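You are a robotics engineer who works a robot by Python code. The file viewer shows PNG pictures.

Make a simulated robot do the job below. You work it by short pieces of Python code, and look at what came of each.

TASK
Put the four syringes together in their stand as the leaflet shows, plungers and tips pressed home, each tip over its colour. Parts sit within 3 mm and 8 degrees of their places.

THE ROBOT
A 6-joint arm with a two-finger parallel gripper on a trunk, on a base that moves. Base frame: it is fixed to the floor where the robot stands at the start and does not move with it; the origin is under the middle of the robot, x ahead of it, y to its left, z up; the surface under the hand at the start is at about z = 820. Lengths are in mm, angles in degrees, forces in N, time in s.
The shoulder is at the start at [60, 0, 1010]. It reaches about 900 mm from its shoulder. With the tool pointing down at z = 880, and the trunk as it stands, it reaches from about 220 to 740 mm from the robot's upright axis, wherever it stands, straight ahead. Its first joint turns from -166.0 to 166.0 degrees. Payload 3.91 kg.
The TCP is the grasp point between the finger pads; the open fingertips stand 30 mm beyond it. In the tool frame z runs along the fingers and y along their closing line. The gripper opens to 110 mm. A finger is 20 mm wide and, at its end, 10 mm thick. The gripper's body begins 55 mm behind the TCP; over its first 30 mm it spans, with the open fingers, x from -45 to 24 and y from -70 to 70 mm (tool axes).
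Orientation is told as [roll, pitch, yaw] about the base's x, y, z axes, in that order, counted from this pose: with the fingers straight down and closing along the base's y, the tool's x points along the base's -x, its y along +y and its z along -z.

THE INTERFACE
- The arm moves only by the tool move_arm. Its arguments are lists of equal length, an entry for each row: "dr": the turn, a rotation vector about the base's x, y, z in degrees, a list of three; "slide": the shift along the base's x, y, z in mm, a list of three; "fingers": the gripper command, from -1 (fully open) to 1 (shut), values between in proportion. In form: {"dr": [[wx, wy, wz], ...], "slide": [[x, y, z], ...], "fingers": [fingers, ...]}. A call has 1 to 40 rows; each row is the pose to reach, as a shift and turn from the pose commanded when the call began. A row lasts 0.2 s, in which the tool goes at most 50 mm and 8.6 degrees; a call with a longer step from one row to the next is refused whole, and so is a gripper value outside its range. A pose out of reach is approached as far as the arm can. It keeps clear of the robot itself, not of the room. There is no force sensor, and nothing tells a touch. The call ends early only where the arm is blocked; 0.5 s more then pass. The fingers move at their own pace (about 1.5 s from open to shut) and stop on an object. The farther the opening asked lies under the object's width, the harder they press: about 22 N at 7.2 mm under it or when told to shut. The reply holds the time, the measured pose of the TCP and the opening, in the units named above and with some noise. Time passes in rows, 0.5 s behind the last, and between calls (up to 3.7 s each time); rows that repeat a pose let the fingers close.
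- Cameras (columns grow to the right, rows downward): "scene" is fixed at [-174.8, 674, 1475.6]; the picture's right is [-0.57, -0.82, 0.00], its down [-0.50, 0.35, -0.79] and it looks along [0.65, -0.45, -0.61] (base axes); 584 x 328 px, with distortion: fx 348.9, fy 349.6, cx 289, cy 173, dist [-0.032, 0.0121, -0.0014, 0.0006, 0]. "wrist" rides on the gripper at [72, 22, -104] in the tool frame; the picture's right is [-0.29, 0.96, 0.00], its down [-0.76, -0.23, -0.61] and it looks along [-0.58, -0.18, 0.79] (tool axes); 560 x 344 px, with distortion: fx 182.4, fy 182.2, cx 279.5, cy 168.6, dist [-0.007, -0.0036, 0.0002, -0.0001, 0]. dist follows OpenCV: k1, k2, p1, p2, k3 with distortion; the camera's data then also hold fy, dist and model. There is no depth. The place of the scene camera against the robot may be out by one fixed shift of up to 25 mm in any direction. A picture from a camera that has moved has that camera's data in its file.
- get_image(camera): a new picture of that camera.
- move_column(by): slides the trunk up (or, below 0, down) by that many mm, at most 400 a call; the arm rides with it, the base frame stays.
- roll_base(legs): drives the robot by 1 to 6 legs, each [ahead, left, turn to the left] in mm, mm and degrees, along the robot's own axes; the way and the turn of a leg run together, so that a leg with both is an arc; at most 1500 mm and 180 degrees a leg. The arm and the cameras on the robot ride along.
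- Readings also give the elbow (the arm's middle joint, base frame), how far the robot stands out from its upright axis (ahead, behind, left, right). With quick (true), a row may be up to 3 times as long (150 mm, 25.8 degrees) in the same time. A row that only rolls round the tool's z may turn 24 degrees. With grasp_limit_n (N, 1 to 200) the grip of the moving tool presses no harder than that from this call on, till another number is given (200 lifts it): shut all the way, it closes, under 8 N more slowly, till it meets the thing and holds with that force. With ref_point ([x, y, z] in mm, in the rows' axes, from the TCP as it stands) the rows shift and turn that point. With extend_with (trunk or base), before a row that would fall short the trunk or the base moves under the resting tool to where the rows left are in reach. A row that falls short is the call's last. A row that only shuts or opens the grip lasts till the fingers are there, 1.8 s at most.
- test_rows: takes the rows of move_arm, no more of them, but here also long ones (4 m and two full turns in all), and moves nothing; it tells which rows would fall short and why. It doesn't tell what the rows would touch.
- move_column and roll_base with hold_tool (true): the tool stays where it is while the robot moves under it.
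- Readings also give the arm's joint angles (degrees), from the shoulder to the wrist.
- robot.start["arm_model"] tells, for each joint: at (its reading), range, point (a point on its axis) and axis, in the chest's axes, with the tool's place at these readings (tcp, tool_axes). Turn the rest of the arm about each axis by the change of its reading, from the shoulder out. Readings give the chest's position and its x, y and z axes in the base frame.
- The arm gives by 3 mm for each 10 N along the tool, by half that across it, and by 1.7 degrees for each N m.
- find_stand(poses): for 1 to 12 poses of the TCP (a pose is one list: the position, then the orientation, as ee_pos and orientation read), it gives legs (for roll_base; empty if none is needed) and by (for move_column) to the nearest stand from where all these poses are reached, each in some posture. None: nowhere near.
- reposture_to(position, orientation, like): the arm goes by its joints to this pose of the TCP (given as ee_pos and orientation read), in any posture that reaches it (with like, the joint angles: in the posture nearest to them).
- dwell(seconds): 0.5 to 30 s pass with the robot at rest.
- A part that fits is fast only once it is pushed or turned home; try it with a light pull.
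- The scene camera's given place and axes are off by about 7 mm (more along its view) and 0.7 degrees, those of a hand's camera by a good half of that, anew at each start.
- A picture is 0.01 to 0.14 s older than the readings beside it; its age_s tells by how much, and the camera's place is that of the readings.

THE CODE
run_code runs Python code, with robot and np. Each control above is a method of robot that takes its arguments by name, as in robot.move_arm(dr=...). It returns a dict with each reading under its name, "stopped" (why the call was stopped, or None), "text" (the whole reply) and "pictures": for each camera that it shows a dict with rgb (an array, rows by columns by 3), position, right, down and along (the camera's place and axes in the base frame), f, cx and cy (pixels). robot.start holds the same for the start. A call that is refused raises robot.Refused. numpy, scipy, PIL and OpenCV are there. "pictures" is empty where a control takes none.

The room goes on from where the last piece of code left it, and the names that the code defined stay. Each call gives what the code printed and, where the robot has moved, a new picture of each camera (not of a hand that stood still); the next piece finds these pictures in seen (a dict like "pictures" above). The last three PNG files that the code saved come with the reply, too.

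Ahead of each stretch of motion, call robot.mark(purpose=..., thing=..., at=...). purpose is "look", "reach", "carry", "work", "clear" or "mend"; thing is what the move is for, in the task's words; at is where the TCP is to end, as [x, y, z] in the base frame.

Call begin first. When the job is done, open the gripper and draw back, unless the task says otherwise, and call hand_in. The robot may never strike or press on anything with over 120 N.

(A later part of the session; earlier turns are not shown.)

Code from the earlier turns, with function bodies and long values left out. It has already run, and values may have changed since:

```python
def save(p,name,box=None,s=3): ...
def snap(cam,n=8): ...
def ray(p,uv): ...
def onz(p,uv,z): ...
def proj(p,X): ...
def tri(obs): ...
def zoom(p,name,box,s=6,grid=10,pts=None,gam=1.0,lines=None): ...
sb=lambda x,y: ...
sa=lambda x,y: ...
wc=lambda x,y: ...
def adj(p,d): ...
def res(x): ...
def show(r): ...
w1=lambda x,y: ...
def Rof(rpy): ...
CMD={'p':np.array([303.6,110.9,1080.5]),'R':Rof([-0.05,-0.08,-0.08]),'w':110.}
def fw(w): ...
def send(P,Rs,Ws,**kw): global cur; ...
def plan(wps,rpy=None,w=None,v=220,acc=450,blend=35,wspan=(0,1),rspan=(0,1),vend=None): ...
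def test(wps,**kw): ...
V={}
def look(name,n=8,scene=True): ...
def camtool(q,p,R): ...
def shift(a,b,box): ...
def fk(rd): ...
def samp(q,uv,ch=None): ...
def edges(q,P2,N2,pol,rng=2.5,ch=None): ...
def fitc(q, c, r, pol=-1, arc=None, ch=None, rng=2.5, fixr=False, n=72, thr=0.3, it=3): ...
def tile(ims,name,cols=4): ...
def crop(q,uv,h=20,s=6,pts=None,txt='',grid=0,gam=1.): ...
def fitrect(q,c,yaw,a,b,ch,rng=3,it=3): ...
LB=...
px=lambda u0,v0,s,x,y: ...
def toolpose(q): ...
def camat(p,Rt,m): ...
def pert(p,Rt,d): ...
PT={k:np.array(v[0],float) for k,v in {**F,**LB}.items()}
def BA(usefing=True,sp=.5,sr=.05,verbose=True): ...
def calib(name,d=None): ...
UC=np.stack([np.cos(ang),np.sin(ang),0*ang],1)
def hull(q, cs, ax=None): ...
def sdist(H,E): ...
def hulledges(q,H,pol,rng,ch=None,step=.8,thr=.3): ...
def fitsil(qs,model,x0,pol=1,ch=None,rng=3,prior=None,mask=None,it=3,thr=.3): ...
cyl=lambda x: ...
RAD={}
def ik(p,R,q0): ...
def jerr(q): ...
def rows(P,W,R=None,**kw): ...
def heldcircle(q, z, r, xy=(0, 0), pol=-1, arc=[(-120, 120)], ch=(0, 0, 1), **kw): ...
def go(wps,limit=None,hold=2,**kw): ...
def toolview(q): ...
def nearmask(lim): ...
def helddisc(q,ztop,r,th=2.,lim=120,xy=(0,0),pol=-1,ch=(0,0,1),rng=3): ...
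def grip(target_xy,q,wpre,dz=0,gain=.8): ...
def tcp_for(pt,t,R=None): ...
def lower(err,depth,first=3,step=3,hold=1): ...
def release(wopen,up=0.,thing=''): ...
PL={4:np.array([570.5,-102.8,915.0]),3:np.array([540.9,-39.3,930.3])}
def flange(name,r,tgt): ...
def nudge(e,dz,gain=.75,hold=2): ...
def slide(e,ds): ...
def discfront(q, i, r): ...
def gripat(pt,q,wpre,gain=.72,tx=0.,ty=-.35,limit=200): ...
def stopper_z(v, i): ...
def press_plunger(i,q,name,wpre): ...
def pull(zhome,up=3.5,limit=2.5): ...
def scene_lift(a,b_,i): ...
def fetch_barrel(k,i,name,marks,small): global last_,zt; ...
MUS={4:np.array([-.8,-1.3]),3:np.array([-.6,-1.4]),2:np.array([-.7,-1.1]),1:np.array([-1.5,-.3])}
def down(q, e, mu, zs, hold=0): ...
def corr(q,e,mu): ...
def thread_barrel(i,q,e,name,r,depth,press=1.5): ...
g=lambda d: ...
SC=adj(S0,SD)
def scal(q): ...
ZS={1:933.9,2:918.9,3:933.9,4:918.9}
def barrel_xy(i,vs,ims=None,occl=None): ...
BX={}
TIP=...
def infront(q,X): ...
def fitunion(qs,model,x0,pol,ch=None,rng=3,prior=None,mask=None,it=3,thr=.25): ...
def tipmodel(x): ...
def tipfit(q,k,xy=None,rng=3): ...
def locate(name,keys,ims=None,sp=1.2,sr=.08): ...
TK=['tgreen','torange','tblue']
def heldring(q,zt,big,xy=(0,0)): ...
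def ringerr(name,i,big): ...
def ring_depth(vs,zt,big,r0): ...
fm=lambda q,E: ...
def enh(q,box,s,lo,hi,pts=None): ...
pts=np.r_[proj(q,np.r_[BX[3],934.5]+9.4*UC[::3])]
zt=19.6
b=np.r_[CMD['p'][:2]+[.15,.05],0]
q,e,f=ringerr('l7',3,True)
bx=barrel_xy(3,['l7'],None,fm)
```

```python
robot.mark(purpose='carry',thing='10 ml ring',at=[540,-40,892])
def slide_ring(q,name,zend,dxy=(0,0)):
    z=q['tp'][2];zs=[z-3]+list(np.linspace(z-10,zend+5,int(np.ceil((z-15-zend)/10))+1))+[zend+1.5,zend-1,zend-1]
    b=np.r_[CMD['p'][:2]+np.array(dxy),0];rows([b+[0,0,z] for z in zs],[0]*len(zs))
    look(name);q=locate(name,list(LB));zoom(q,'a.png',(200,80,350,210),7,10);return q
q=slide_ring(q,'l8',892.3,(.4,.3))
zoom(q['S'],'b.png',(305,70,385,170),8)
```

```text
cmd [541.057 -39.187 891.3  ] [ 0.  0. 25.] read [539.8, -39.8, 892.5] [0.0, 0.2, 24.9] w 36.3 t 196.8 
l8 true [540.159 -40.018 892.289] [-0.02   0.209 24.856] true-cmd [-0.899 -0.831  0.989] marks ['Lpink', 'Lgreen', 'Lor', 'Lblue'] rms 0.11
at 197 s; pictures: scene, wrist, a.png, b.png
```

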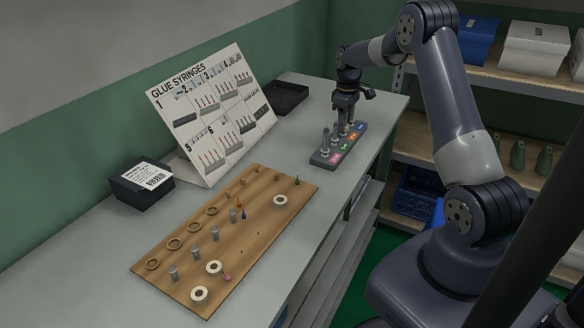

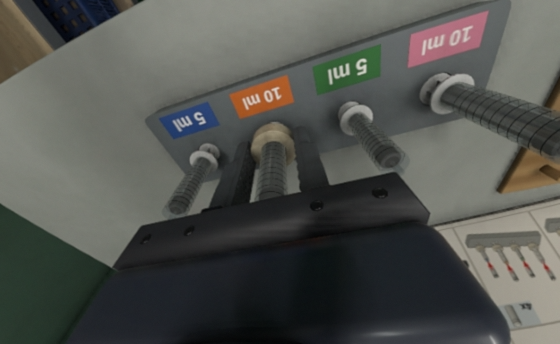

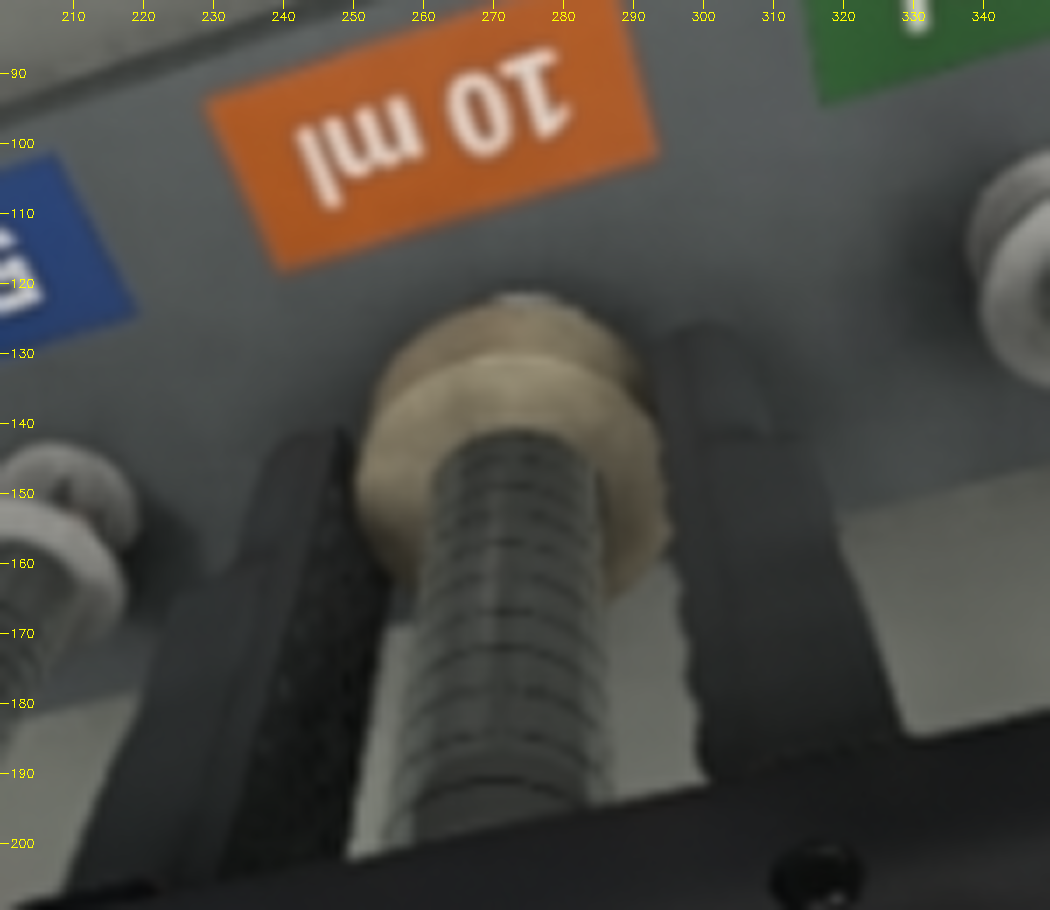

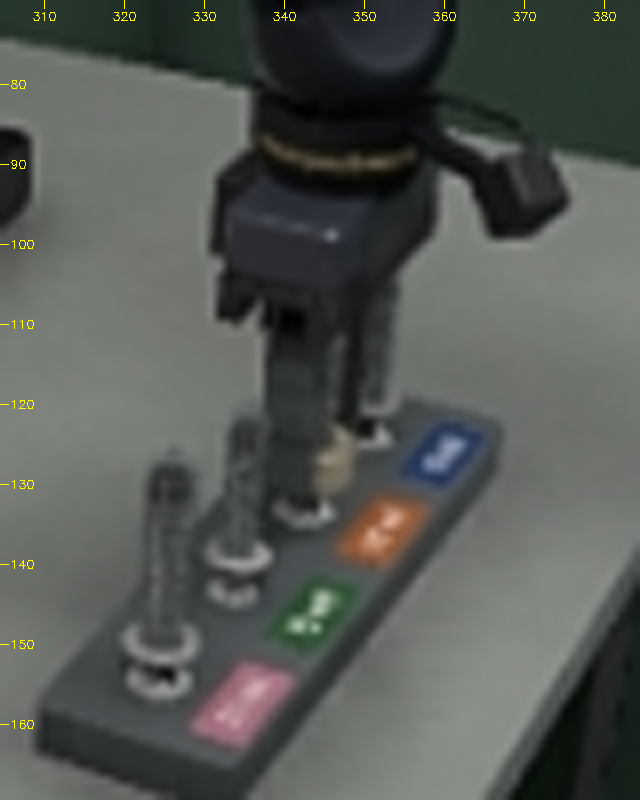

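```python
def ring_grab(k,big,name,marks,via=None):
    global zt
    B=PT[k];thing='10 ml ring' if big else '5 ml ring'
    robot.mark(purpose='reach',thing=thing,at=[B[0],B[1],862])
    T=np.r_[B[:2],862.5]+[1.8,1.6,0]
    P,Rs,Ws=plan([[*CMD['p'][:2],995],[*(T[:2]+(np.array([10,-45]) if via is None else via)),975],[*T[:2],915],T+[0,0,4]],w=54 if big else 50,blend=30,v=240,wspan=(0.25,.6))
    P+=[T+[0,0,2],T,T];Rs+=[Rs[-1]]*3;Ws+=[Ws[-1]]*3;send(P,Rs,Ws)
    look(name+'1');q=locate(name+'1',marks+[k])
    f=fitc(q,B,RAD[k],-1,ch=(0,0,1),rng=4);B=f['c'];r0=fitc(q,B,f['r'],0,arc=[(-55,55),(140,220)],rng=1.5,thr=.15)['r']
    t_=q['tR'].T@(B-q['tp']);print('in tool',t_,'r',f['r'],r0);assert np.abs(t_[:2]).max()<6
    tgt=B-q['tR']@np.array([0,-.1,0]);off=q['tp'][2]-CMD['p'][2]
    t=CMD['p']+np.r_[(tgt-q['tp'])[:2]*.65,off*.5];w0=CMD['w'];wp=2*RAD[k]+7
    rows([t]*6,[w0-2,(w0+wp)/2,wp,0,0,0],grasp_limit_n=200)
    z1=q['tp'][2];look(name+'2');q=locate(name+'2',marks)
    zt=q['tp'][2]-841.6;f=heldring(q,zt,big);zr=ring_depth([name+'2'],zt,big,r0);print('zt pre %.2f post %.2f by radius %.2f'%(z1-841.6,zt,zr))
    zoom(q,'b.png',(220,100,330,190),6,10,f['E'])
    return q,f
def ring_carry(i,f,big,name):
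    T=tcp_for(np.r_[BX[i],ZS[i]+11+14.7],f['t'])-np.r_[MUS[i],.4]
    robot.mark(purpose='carry',thing='10 ml ring' if big else '5 ml ring',at=[T[0],T[1],893])
    p=CMD['p'];d=T[:2]-p[:2];d/=np.linalg.norm(d)
    go([[*p[:2],925],[*(p[:2]+d*110),1003],[*T[:2],1003],T],blend=38,v=240)
    look(name);q=locate(name,list(LB));f=heldring(q,zt,big)
    return q,f
def ringmask(q,f,big):
    ro=19 if big else 17.3;Hh=hull(q,[(q['tp']+q['tR']@f['t'],ro),(q['tp']+q['tR']@(f['t']+[0,0,14.7]),ro)])
    return lambda qq,E:(sdist(Hh,E)>1) if qq is q else np.ones(len(E),bool)
robot.mark(purpose='clear',thing='10 ml ring',at=[540,-40,990])
release(47,.5)
q,f=ring_grab('ringA',True,'m',TK)
```

```text
cmd [541.057 -39.187 891.8  ] [ 0.  0. 25.] read [539.3, -39.8, 892.1] [0.2, 0.4, 24.8] w 47.4 t 197.9 
cmd [392.228 312.213 862.5  ] [ 0.  0. 25.] read [390.6, 311.2, 863.7] [0.2, 0.2, 24.8] w 54.3 t 201.8 
m1 true [390.624 312.293 862.256] [ 0.202  0.181 24.795] true-cmd [-1.604  0.08  -0.244] marks ['tgreen', 'tblue', 'ringA'] rms 0.32
in tool [ 0.823 -1.522 20.663] r 18.42555287894449 18.430286671737917
cmd [392.072 311.175 862.378] [ 0.  0. 25.] read [390.5, 309.2, 864.4] [0.1, 0.4, 24.8] w 35.5 t 204.1 
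m2 true [391.03  311.627 862.813] [ 0.1    0.389 24.846] true-cmd [-1.042  0.452  0.435] marks ['tgreen', 'tblue'] rms 0.16
  bore [ 0.488 -0.011 21.213] r 9.94 outer [ 0.741  0.034 21.213] r 18.55
  bore [ 0.488 -0.011 21.213] r 9.94 outer [ 0.741  0.034 21.213] r 18.55
zt pre 20.66 post 21.21 by radius 20.41
at 204 s; pictures: scene, wrist, b.png
```

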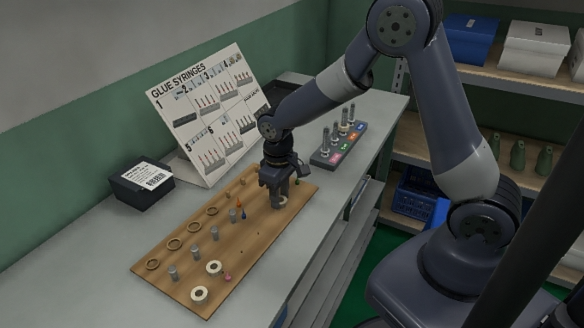

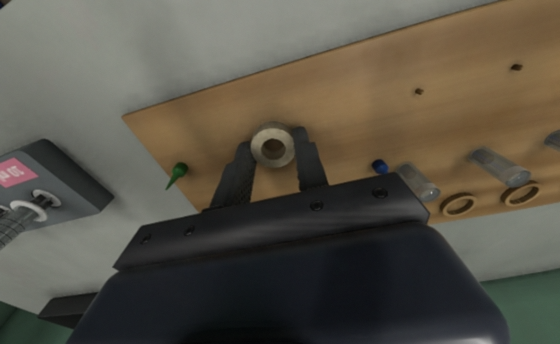

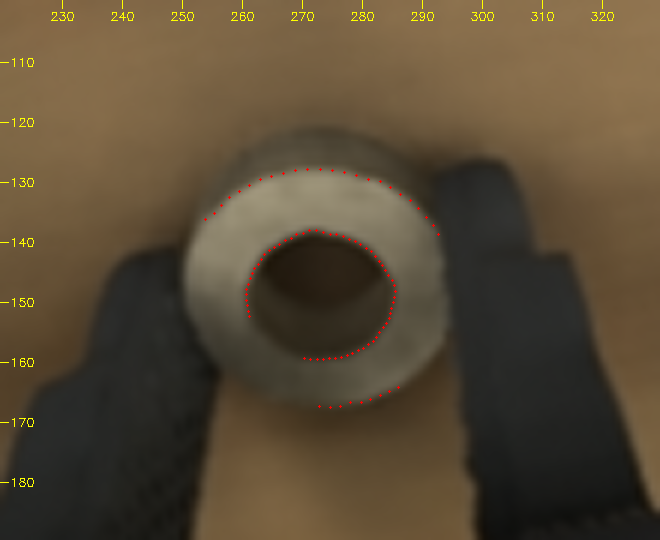

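```python
zt=21.1
BX[1]=barrel_xy(1,['l3','l4','l7','l8'])
q,f=ring_carry(1,f,True,'m3')
ims=[];barrel_xy(1,['m3'],None,ringmask(q,f,True));BX[1]=barrel_xy(1,['l3','l4','l7','l8','m3'],ims,ringmask(q,f,True))
t=(f['t']*2+f['bore'])/3;e=q['tp']+q['tR']@(t+[0,0,14.7])-np.r_[BX[1],ZS[1]];print('err',e)
z0=q['tp'][2]-e[2]
down(q,e,np.array([-1.,-1.2]),[z0+h for h in(10,7.5,5,3,2.5)],hold=1)
q,e,f=ringerr('m4',1,True)
zoom(q,'a.png',(150,80,330,200),7,10,f['E']);tile(ims,'b.png',5)
```

```text
barrel 1 off [-0.205 -0.346] z 858.22 r 14.51 rms 0.09 [39, 40, 41, 67]
cmd [482.974  88.57  980.413] [ 0.  0. 25.] read [479.8, 87.4, 980.4] [-0.1, 0.1, 24.8] w 35.5 t 206.8 
m3 true [481.69   86.448 979.885] [-0.019  0.153 24.872] true-cmd [-1.283 -2.123 -0.528] marks ['Lpink', 'Lgreen', 'Lor', 'Lblue'] rms 0.24
  bore [ 0.706  0.158 21.1  ] r 10.05 outer [ 0.856  0.192 21.1  ] r 18.48
barrel 1 off [ 0.084 -0.236] z 857.61 r 14.75 rms 0.01 [33]
barrel 1 off [-0.193 -0.273] z 858.11 r 14.54 rms 0.10 [39, 40, 42, 67, 33]
err [-0.459 -0.821 10.187]
cmd [483.22   88.699 971.798] [ 0.  0. 25.] read [480.6, 86.3, 972.4] [-0.1, 0.2, 24.8] w 35.5 t 208.3 
m4 true [481.827  87.086 971.353] [-0.003  0.149 24.878] true-cmd [-1.394 -1.613 -0.445] marks ['Lpink', 'Lgreen', 'Lor', 'Lblue'] rms 0.21
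  bore [ 0.649  0.099 21.1  ] r 10.01 outer [ 0.853  0.201 21.1  ] r 18.49
  ring bottom err [-0.3   -0.177  1.655]
at 208 s; pictures: scene, wrist, a.png, b.png
```

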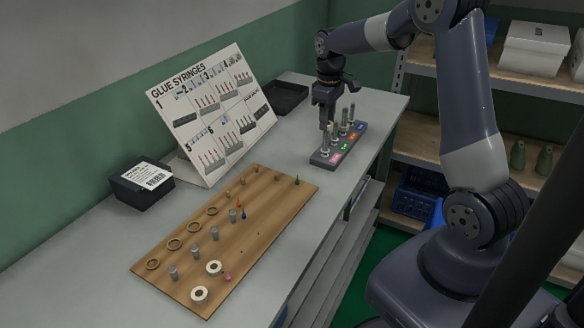

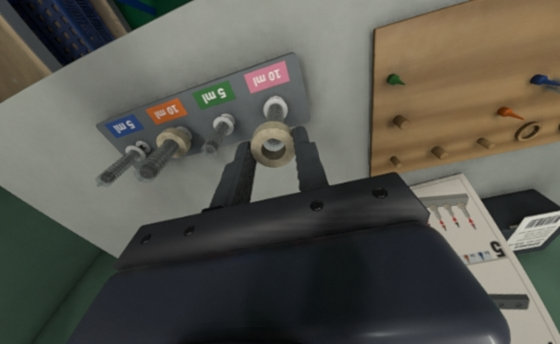

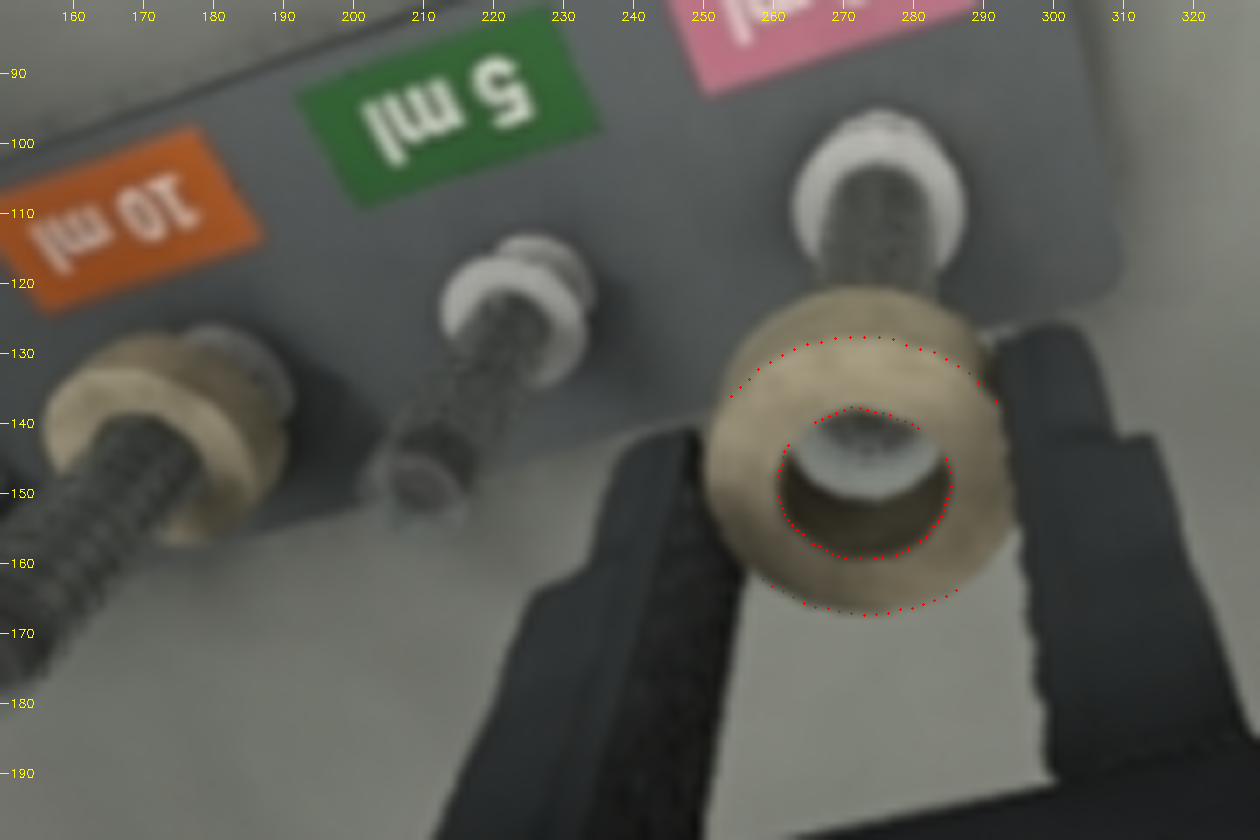

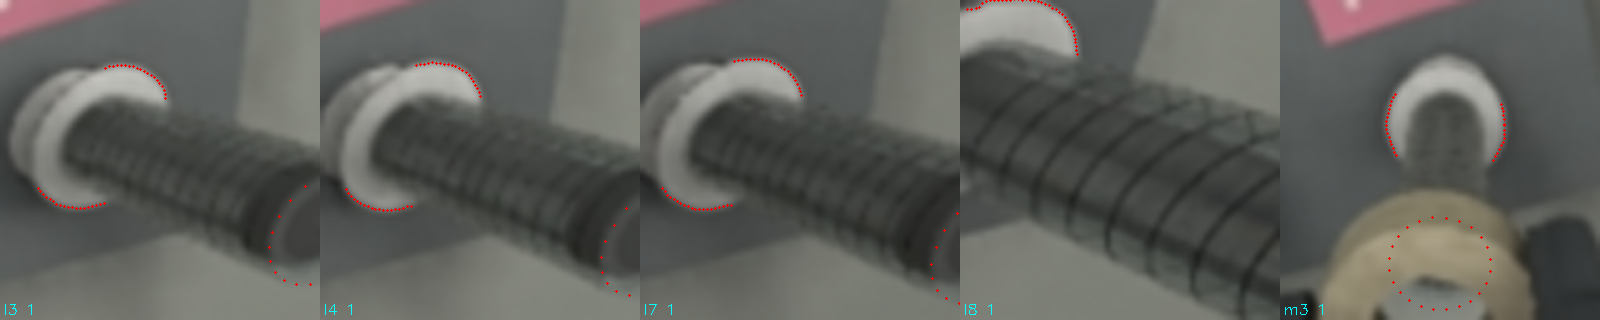

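```python
def ring_enter(q,e,i,big,name,dxy):
    z=CMD['p'][2];b=np.r_[CMD['p'][:2]+np.array(dxy),0];zc=q['tp'][2]-e[2]
    rows([b+[0,0,zz] for zz in(z-.7,zc,zc-1.7,zc-3.5,zc-3.5)],[0]*5)
    q,e,f=ringerr(name,i,big)
    if e[2]>-1.8:
        print('NOT IN');barrel_xy(i,[name],None,ringmask(q,f,big));zoom(q,'a.png',(220,80,330,190),8,10,f['E']);return False,q,e,f
    robot.mark(purpose='carry',thing='10 ml ring' if big else '5 ml ring',at=[*CMD['p'][:2],893])
    q=slide_ring(q,name+'s',857.8+zt+14.5,-(e[:2]+BX[i]-PL[i][:2])*.6)
    return True,q,e,f
ok,q,e,f=ring_enter(q,e,1,True,'m5',(.1,.05))
```

```text
cmd [483.32   88.749 966.198] [ 0.  0. 25.] read [481.4, 87.1, 967.3] [-0.1, 0.1, 24.8] w 35.5 t 209.4 
m5 true [482.133  87.479 967.204] [-0.043  0.107 24.895] true-cmd [-1.187 -1.27   1.006] marks ['Lpink', 'Lgreen', 'Lor', 'Lblue'] rms 0.17
  bore [ 0.619  0.093 21.1  ] r 9.98 outer [ 0.865  0.202 21.1  ] r 18.48
  ring bottom err [ 0.042  0.205 -2.495]
cmd [483.411  88.789 892.4  ] [ 0.  0. 25.] read [481.2, 85.5, 894.3] [-0.1, 0.1, 24.8] w 35.2 t 211.8 
m5s true [481.993  86.689 893.967] [-0.1    0.051 24.88 ] true-cmd [-1.418 -2.1    1.567] marks ['Lpink', 'Lgreen', 'Lor', 'Lblue'] rms 0.10
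at 212 s; pictures: scene, wrist, a.png
```

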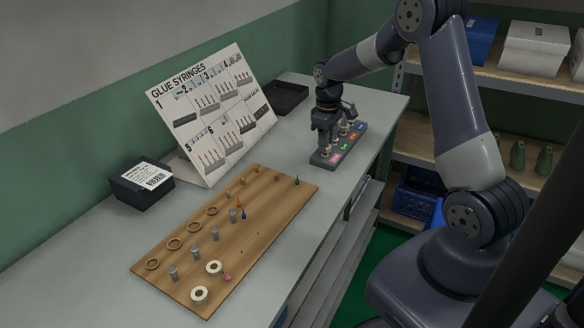

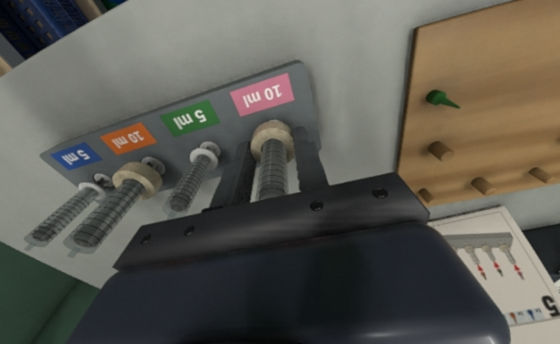

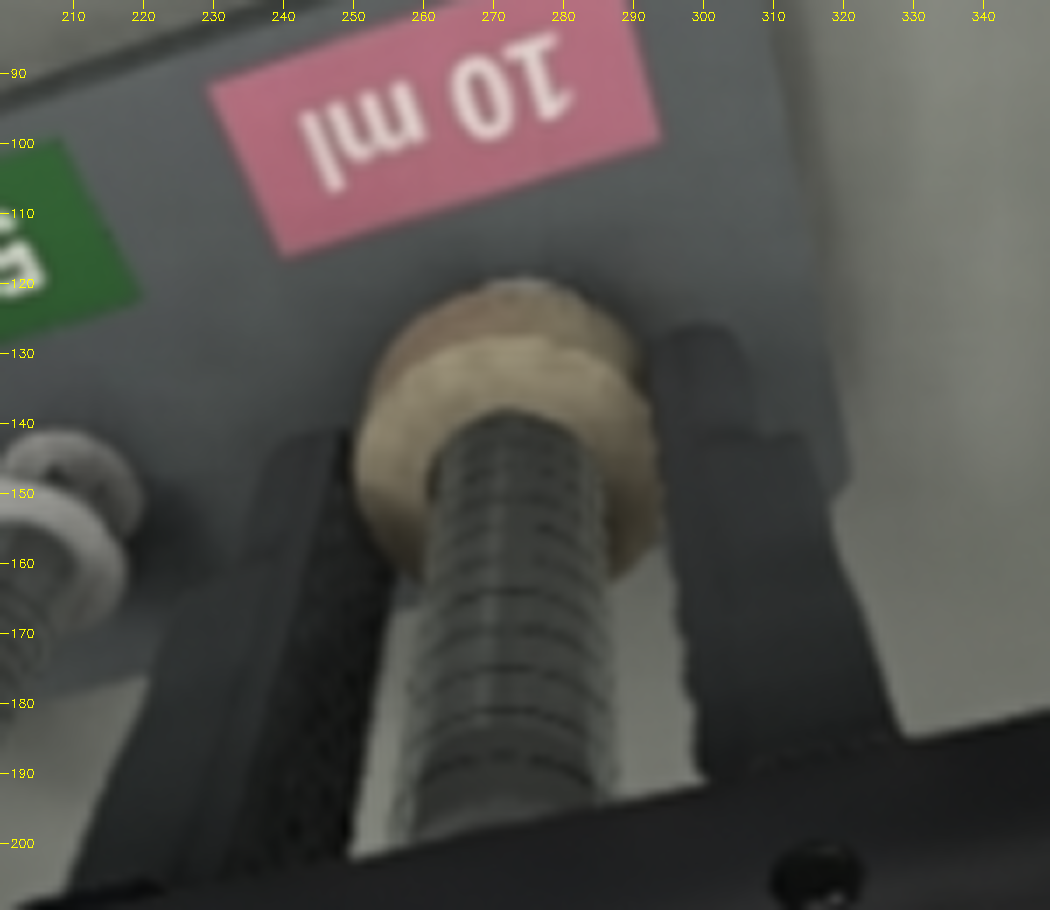

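```python
robot.mark(purpose='clear',thing='10 ml ring',at=[482,87,990])
release(47,1)
x,E,e_=tipfit(SC,'pink',rng=4);print(x,e_);TIP['pink']=x;PT['tpink']=np.r_[x,838.]
q,f=ring_grab('ringC',False,'n',['torange','tblue','ringD'],via=np.array([20,-45]))
zoom(V['n1'],'a.png',(60,0,460,220),3,20)
```

```text
cmd [483.411  88.789 893.4  ] [ 0.  0. 25.] read [480.8, 85.1, 894.1] [-0.1, 0.3, 24.8] w 46.9 t 212.7 
[260.237 529.962] 0.16430757716278163
cmd [298.342 545.353 862.5  ] [ 0.  0. 25.] read [295.1, 543.9, 861.9] [-0.2, 0.2, 24.8] w 50.4 t 216.9 
n1 true [295.871 545.092 861.596] [-0.221  0.217 24.905] true-cmd [-2.471 -0.26  -0.904] marks ['ringD', 'ringC'] rms 0.23
in tool [-0.1   -1.44  20.002] r 16.676834199521657 16.66596051815246
cmd [298.744 544.524 862.048] [ 0.  0. 25.] read [295.5, 543.4, 861.5] [-0.3, 0.3, 24.8] w 30.2 t 218.6 
n2 true [296.437 543.826 861.069] [-0.248  0.18  24.79 ] true-cmd [-2.307 -0.698 -0.98 ] marks ['ringD'] rms 0.01
  bore [-0.551 -0.035 19.469] r 8.13 outer [-0.304  0.049 19.469] r 16.67
  bore [-0.551 -0.035 19.469] r 8.13 outer [-0.304  0.049 19.469] r 16.67
zt pre 20.00 post 19.47 by radius 19.45
at 219 s; pictures: scene, wrist, b.png, a.png
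```

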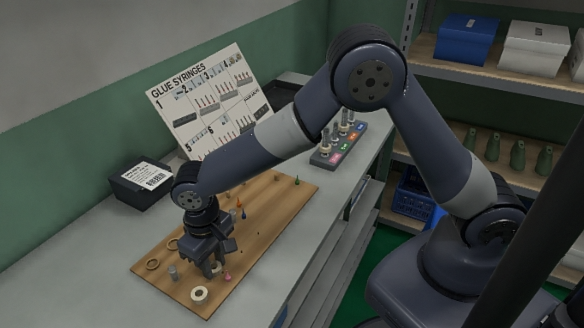

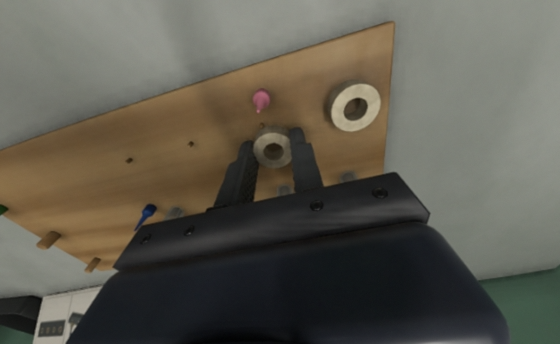

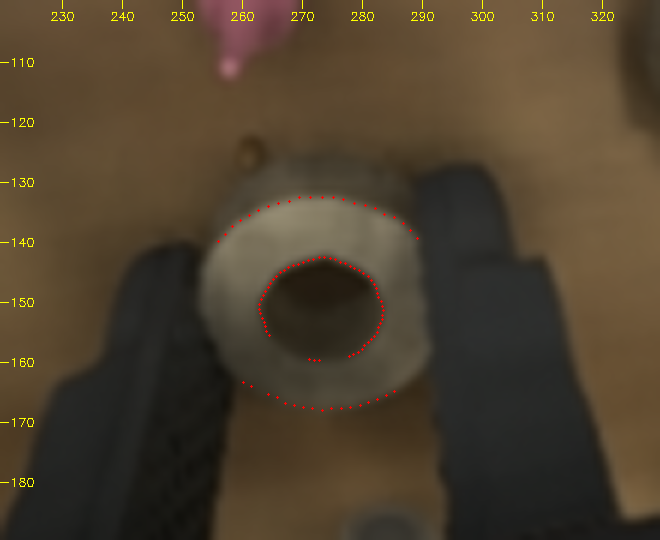

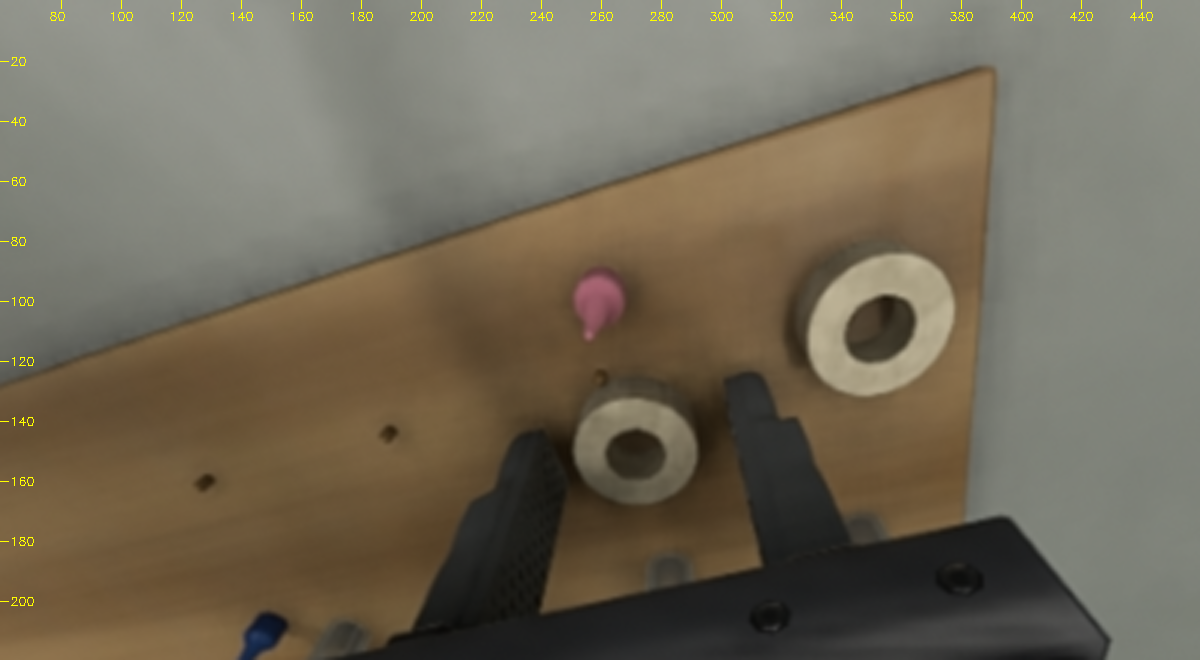

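```python
zt=19.6
BX[4]=barrel_xy(4,['j3','j4p','k3','l3','l4','l8'])
q,f=ring_carry(4,f,False,'n3')
ims=[];barrel_xy(4,['n3'],None,ringmask(q,f,False));BX[4]=barrel_xy(4,['j3','j4p','l3','l4','l8','n3'],ims,ringmask(q,f,False))
t=(f['t']*2+f['bore'])/3;e=q['tp']+q['tR']@(t+[0,0,14.7])-np.r_[BX[4],ZS[4]];print('err',e)
z0=q['tp'][2]-e[2];assert np.linalg.norm(e[:2])<4
down(q,e+[.2,.1,0],MUS[4],[z0+h for h in(10,7.5,5,3.5,3)],hold=1)
q,e,f=ringerr('n4',4,False)
zoom(q,'a.png',(220,60,400,200),7,10,f['E']);tile(ims,'b.png',6)
```

```text
barrel 4 off [ 0.27 -0.05] z 858.22 r 12.81 rms 0.10 [24, 28, 20, 27, 26, 33]
cmd [ 571.407 -101.865  963.669] [ 0.  0. 25.] read [566.4, -100.6, 964.6] [0.0, 0.3, 24.8] w 30.2 t 223.7 
n3 true [ 568.413 -101.46   963.525] [ 0.04   0.089 24.878] true-cmd [-2.994  0.405 -0.144] marks ['Lpink', 'Lgreen', 'Lor', 'Lblue'] rms 0.11
  bore [-0.559  0.019 19.6  ] r 8.20 outer [-0.533  0.086 19.6  ] r 16.82
barrel 4 off [ 0.619 -0.199] z 857.60 r 12.90 rms 0.01 [34]
barrel 4 off [ 0.566 -0.198] z 857.72 r 12.86 rms 0.10 [24, 28, 25, 27, 33, 34]
err [-2.338  1.965 10.324]
cmd [ 571.899 -102.651  955.801] [ 0.  0. 25.] read [569.4, -103.2, 956.9] [0.1, 0.3, 24.8] w 30.2 t 225.0 
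n4 true [ 570.845 -102.284  955.859] [ 0.081  0.218 24.883] true-cmd [-1.055  0.367  0.058] marks ['Lgreen', 'Lor', 'Lblue'] rms 0.34
  bore [-0.518  0.031 19.6  ] r 8.22 outer [-0.503  0.074 19.6  ] r 16.81
  ring bottom err [-0.016  1.113  2.657]
at 225 s; pictures: scene, wrist, a.png, b.png
```

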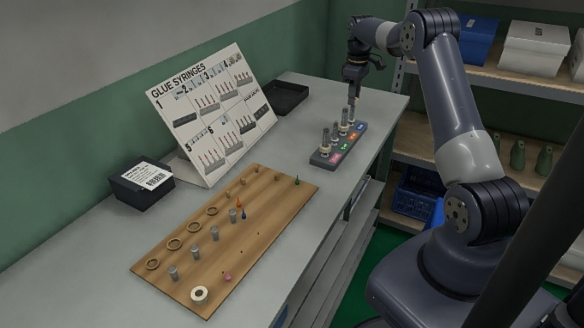

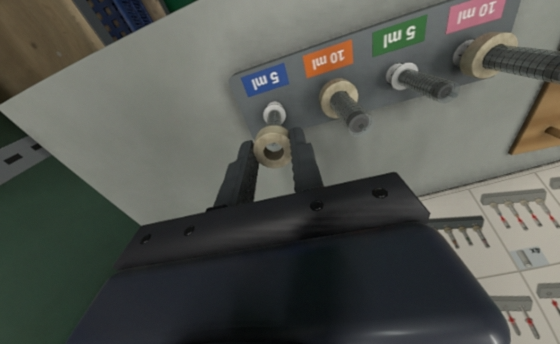

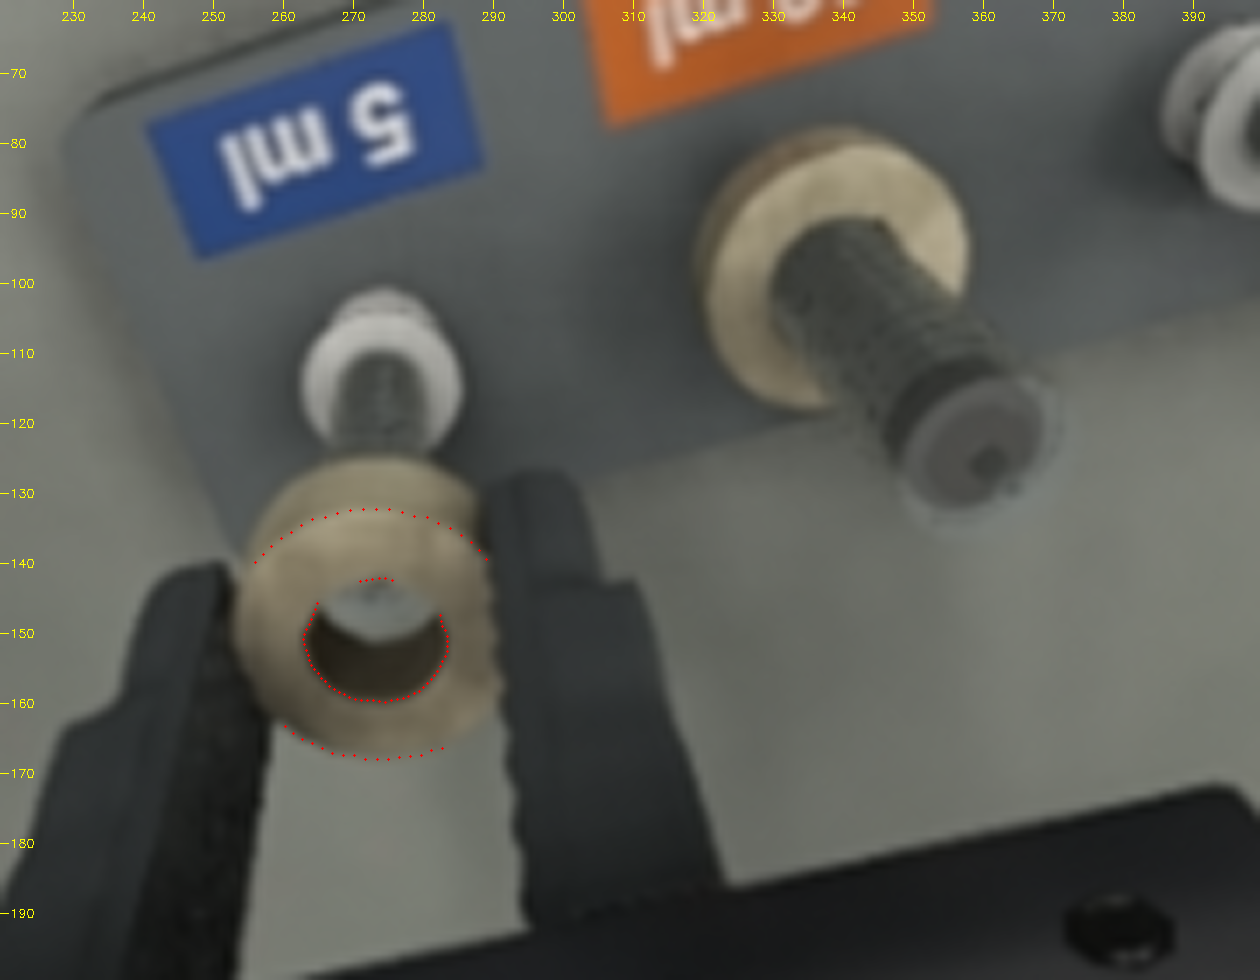

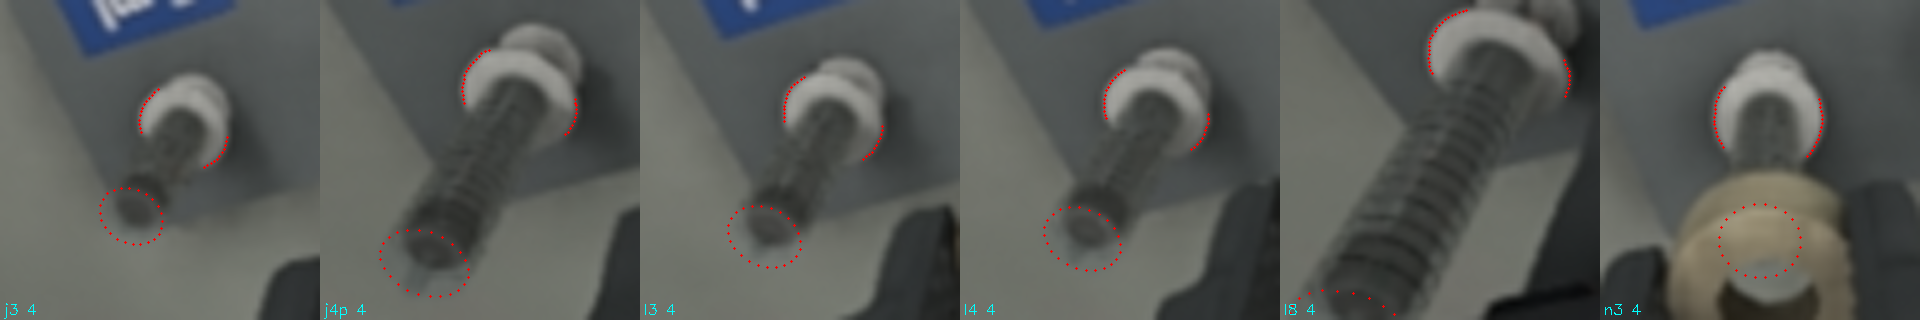

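```python
def align(q,e,f,measure,name,aim=(-.15,-.05),tol=.42,n=3):
    for k in range(n):
        d=e[:2]-np.array(aim)
        if np.linalg.norm(d)<tol:break
        dz=-min(.5,max(0,e[2]-2))
        b=CMD['p']+np.r_[-d*.75,dz];rows([b,b,b],[0]*3)
        q,e,f=measure(name+'abc'[k])
    return q,e,f,np.linalg.norm(e[:2]-np.array(aim))<tol+.1
q,e,f,good=align(q,e,f,lambda n_:ringerr(n_,4,False),'n4')
if good: ok,q,e,f=ring_enter(q,e,4,False,'n5',-(e[:2]-[-.15,-.05])*.4)
```

```text
cmd [ 571.798 -103.523  955.301] [ 0.  0. 25.] read [569.1, -105.0, 955.9] [0.1, 0.3, 24.8] w 30.2 t 225.7 
n4a true [ 570.473 -104.235  955.686] [ 0.067  0.183 24.889] true-cmd [-1.326 -0.712  0.385] marks ['Lgreen', 'Lor', 'Lblue'] rms 0.05
  bore [-0.517  0.035 19.6  ] r 8.22 outer [-0.477  0.069 19.6  ] r 16.78
  ring bottom err [-0.38  -0.847  2.485]
cmd [ 571.971 -102.926  954.816] [ 0.  0. 25.] read [569.1, -104.8, 955.9] [0.1, 0.3, 24.8] w 30.2 t 226.4 
n4b true [ 570.539 -104.067  955.653] [ 0.065  0.183 24.907] true-cmd [-1.432 -1.142  0.837] marks ['Lgreen', 'Lor', 'Lblue'] rms 0.05
  bore [-0.531  0.03  19.6  ] r 8.22 outer [-0.473  0.08  19.6  ] r 16.78
  ring bottom err [-0.314 -0.674  2.451]
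cmd [ 572.094 -102.458  954.364] [ 0.  0. 25.] read [570.3, -103.9, 954.7] [0.1, 0.3, 24.8] w 30.2 t 227.1 
n4c true [ 570.823 -103.607  954.668] [ 0.093  0.19  24.906] true-cmd [-1.27  -1.149  0.303] marks ['Lgreen', 'Lor', 'Lblue'] rms 0.11
  bore [-0.522  0.041 19.6  ] r 8.21 outer [-0.472  0.068 19.6  ] r 16.78
  ring bottom err [-0.041 -0.205  1.467]
cmd [ 572.05  -102.396  949.701] [ 0.  0. 25.] read [568.9, -103.8, 953.2] [-0.1, 0.3, 24.8] w 30.2 t 228.2 
n5 true [ 571.201 -102.701  953.43 ] [-0.075  0.218 24.884] true-cmd [-0.849 -0.305  3.729] marks ['Lgreen', 'Lor', 'Lblue'] rms 0.07
  bore [-0.527  0.023 19.6  ] r 8.21 outer [-0.461  0.065 19.6  ] r 16.78
  ring bottom err [0.361 0.594 0.229]
NOT IN
barrel 4 off [0.671 0.161] z 857.61 r 12.99 rms 0.01 [35]
at 228 s; pictures: scene, wrist, a.png
```

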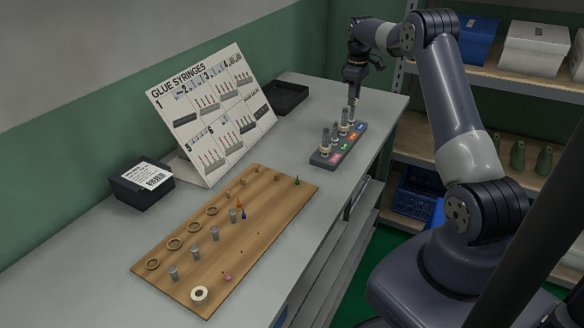

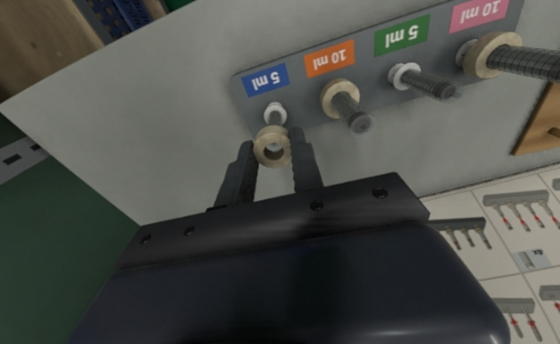

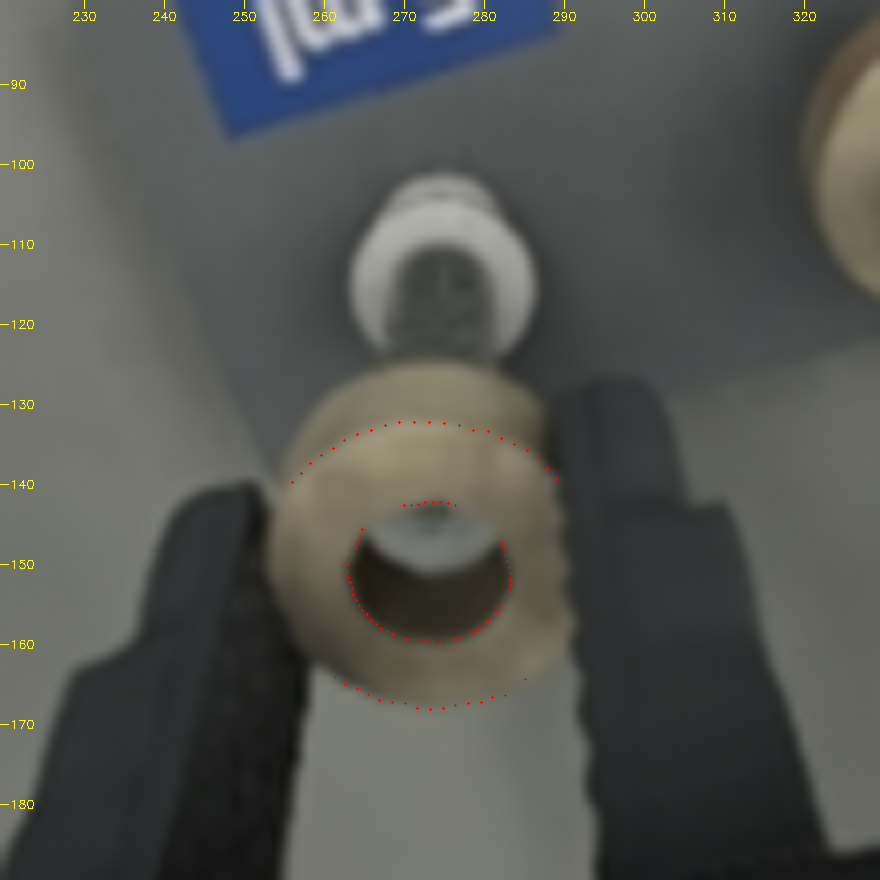

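```python
robot.mark(purpose='mend',thing='5 ml ring',at=[571,-103.5,892])
b=CMD['p'].copy()
rows([np.r_[b[:2]+np.array([-.6,-1.3])*s,z] for s,z in((0.2,951.7),(.55,951.7),(1,951.5),(1,950.5),(.9,949.7))],[0]*5)
q,e,f=ringerr('n6',4,False)
barrel_xy(4,['n6'],None,ringmask(q,f,False));zoom(q,'a.png',(220,80,330,190),8,10,f['E'])
```

```text
cmd [ 571.51  -103.566  949.7  ] [ 0.  0. 25.] read [570.1, -103.3, 954.2] [0.1, 0.3, 24.8] w 30.2 t 229.3 
n6 true [ 571.414 -103.366  953.274] [ 0.082  0.247 24.871] true-cmd [-0.096  0.2    3.574] marks ['Lgreen', 'Lor', 'Lblue'] rms 0.25
  bore [-0.526  0.043 19.6  ] r 8.19 outer [-0.507  0.055 19.6  ] r 16.80
  ring bottom err [0.547 0.019 0.072]
barrel 4 off [0.581 0.065] z 857.61 r 12.98 rms 0.07 [36]
at 229 s; pictures: scene, wrist, a.png
```

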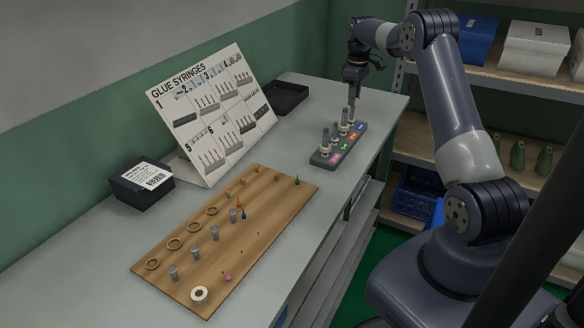

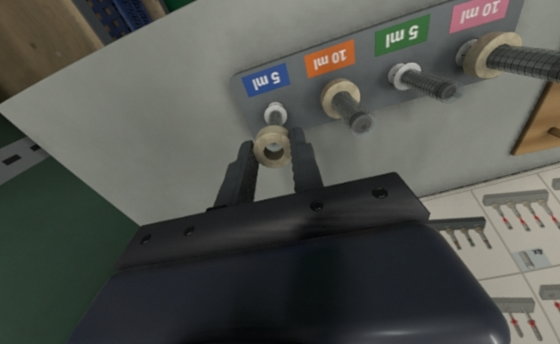

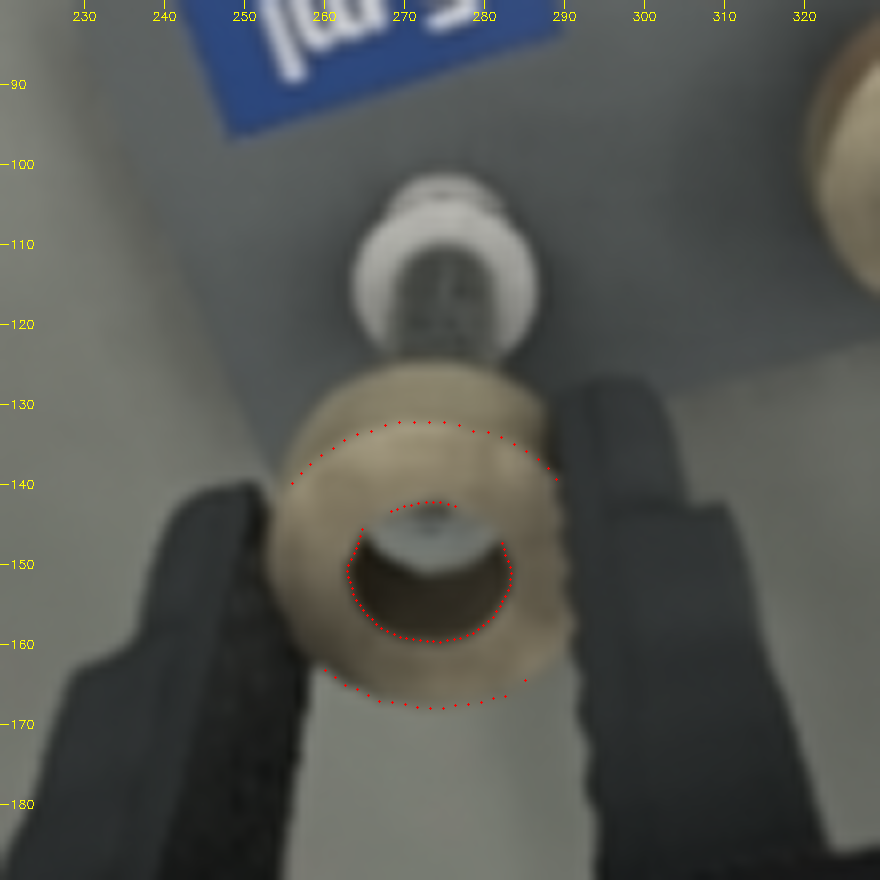

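```python
b=np.array([571.65,-102.6,0])
rows([b+[0,0,z] for z in(952.5,954.8,954.6,954.3)],[0]*4)
q,e,f=ringerr('n7',4,False)
bx=barrel_xy(4,['n7'],None,ringmask(q,f,False));print(e[:2]+BX[4]-bx)
```

```text
cmd [ 571.65 -102.6   954.3 ] [ 0.  0. 25.] read [571.1, -102.9, 953.4] [0.1, 0.3, 24.8] w 30.2 t 230.2 
n7 true [ 571.524 -102.418  954.35 ] [ 0.032  0.197 24.86 ] true-cmd [-0.126  0.182  0.05 ] marks ['Lgreen', 'Lor', 'Lblue'] rms 0.28
  bore [-0.519  0.027 19.6  ] r 8.21 outer [-0.476  0.063 19.6  ] r 16.78
  ring bottom err [0.676 0.942 1.149]
barrel 4 off [0.507 0.092] z 857.60 r 12.94 rms 0.01 [35]
[0.734 0.652]
at 230 s; pictures: scene, wrist
```

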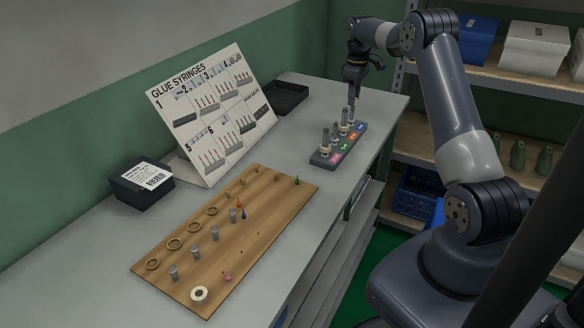

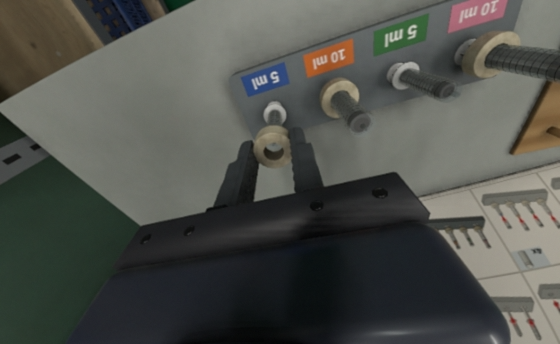

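```python
def dart(q,e,mu,aim=(-.2,-.05),depth=3.2,k=.3):
    now=(q['tp']-q['cmd'][0]);d=-(e[:2]-np.array(aim))+k*(now[:2]-mu)
    zc=CMD['p'][2]-e[2];b=np.r_[CMD['p'][:2]+d,0]
    z1=min(CMD['p'][2],zc+1.2)
    zs=[z1] if CMD['p'][2]-z1<2.5 else [zc+2.2,z1]
    return rows([b+[0,0,z] for z in zs+[zc-depth,zc-depth]],[0]*(len(zs)+2))
BX[4]=.5*(BX[4]+bx)+[0,.07]
e=np.r_[.72,.72,e[2]]
dart(q,e,np.array([-.9,-.7]))
q,e,f=ringerr('n8',4,False)
if e[2]<-1.6:
    robot.mark(purpose='carry',thing='5 ml ring',at=[571,-103,892])
    q=slide_ring(q,'n8s',857.8+zt+14.5,-(e[:2]+BX[4]-PL[4][:2])*.6)
else: barrel_xy(4,['n8'],None,ringmask(q,f,False));zoom(q,'a.png',(220,80,330,190),8,10,f['E'])
```

```text
cmd [ 570.962 -103.105  949.951] [ 0.  0. 25.] read [568.5, -103.4, 954.3] [-0.1, -0.1, 24.8] w 30.2 t 230.9 
n8 true [ 569.525 -103.044  953.875] [-0.169 -0.038 24.87 ] true-cmd [-1.437  0.061  3.924] marks ['Lpink', 'Lgreen', 'Lor', 'Lblue'] rms 0.28
  bore [-0.606  0.023 19.6  ] r 8.15 outer [-0.458  0.094 19.6  ] r 16.77
  ring bottom err [-1.109  0.076  0.675]
barrel 4 off [-0.1    0.155] z 857.61 r 13.04 rms 0.07 [36]
at 231 s; pictures: scene, wrist, a.png
```

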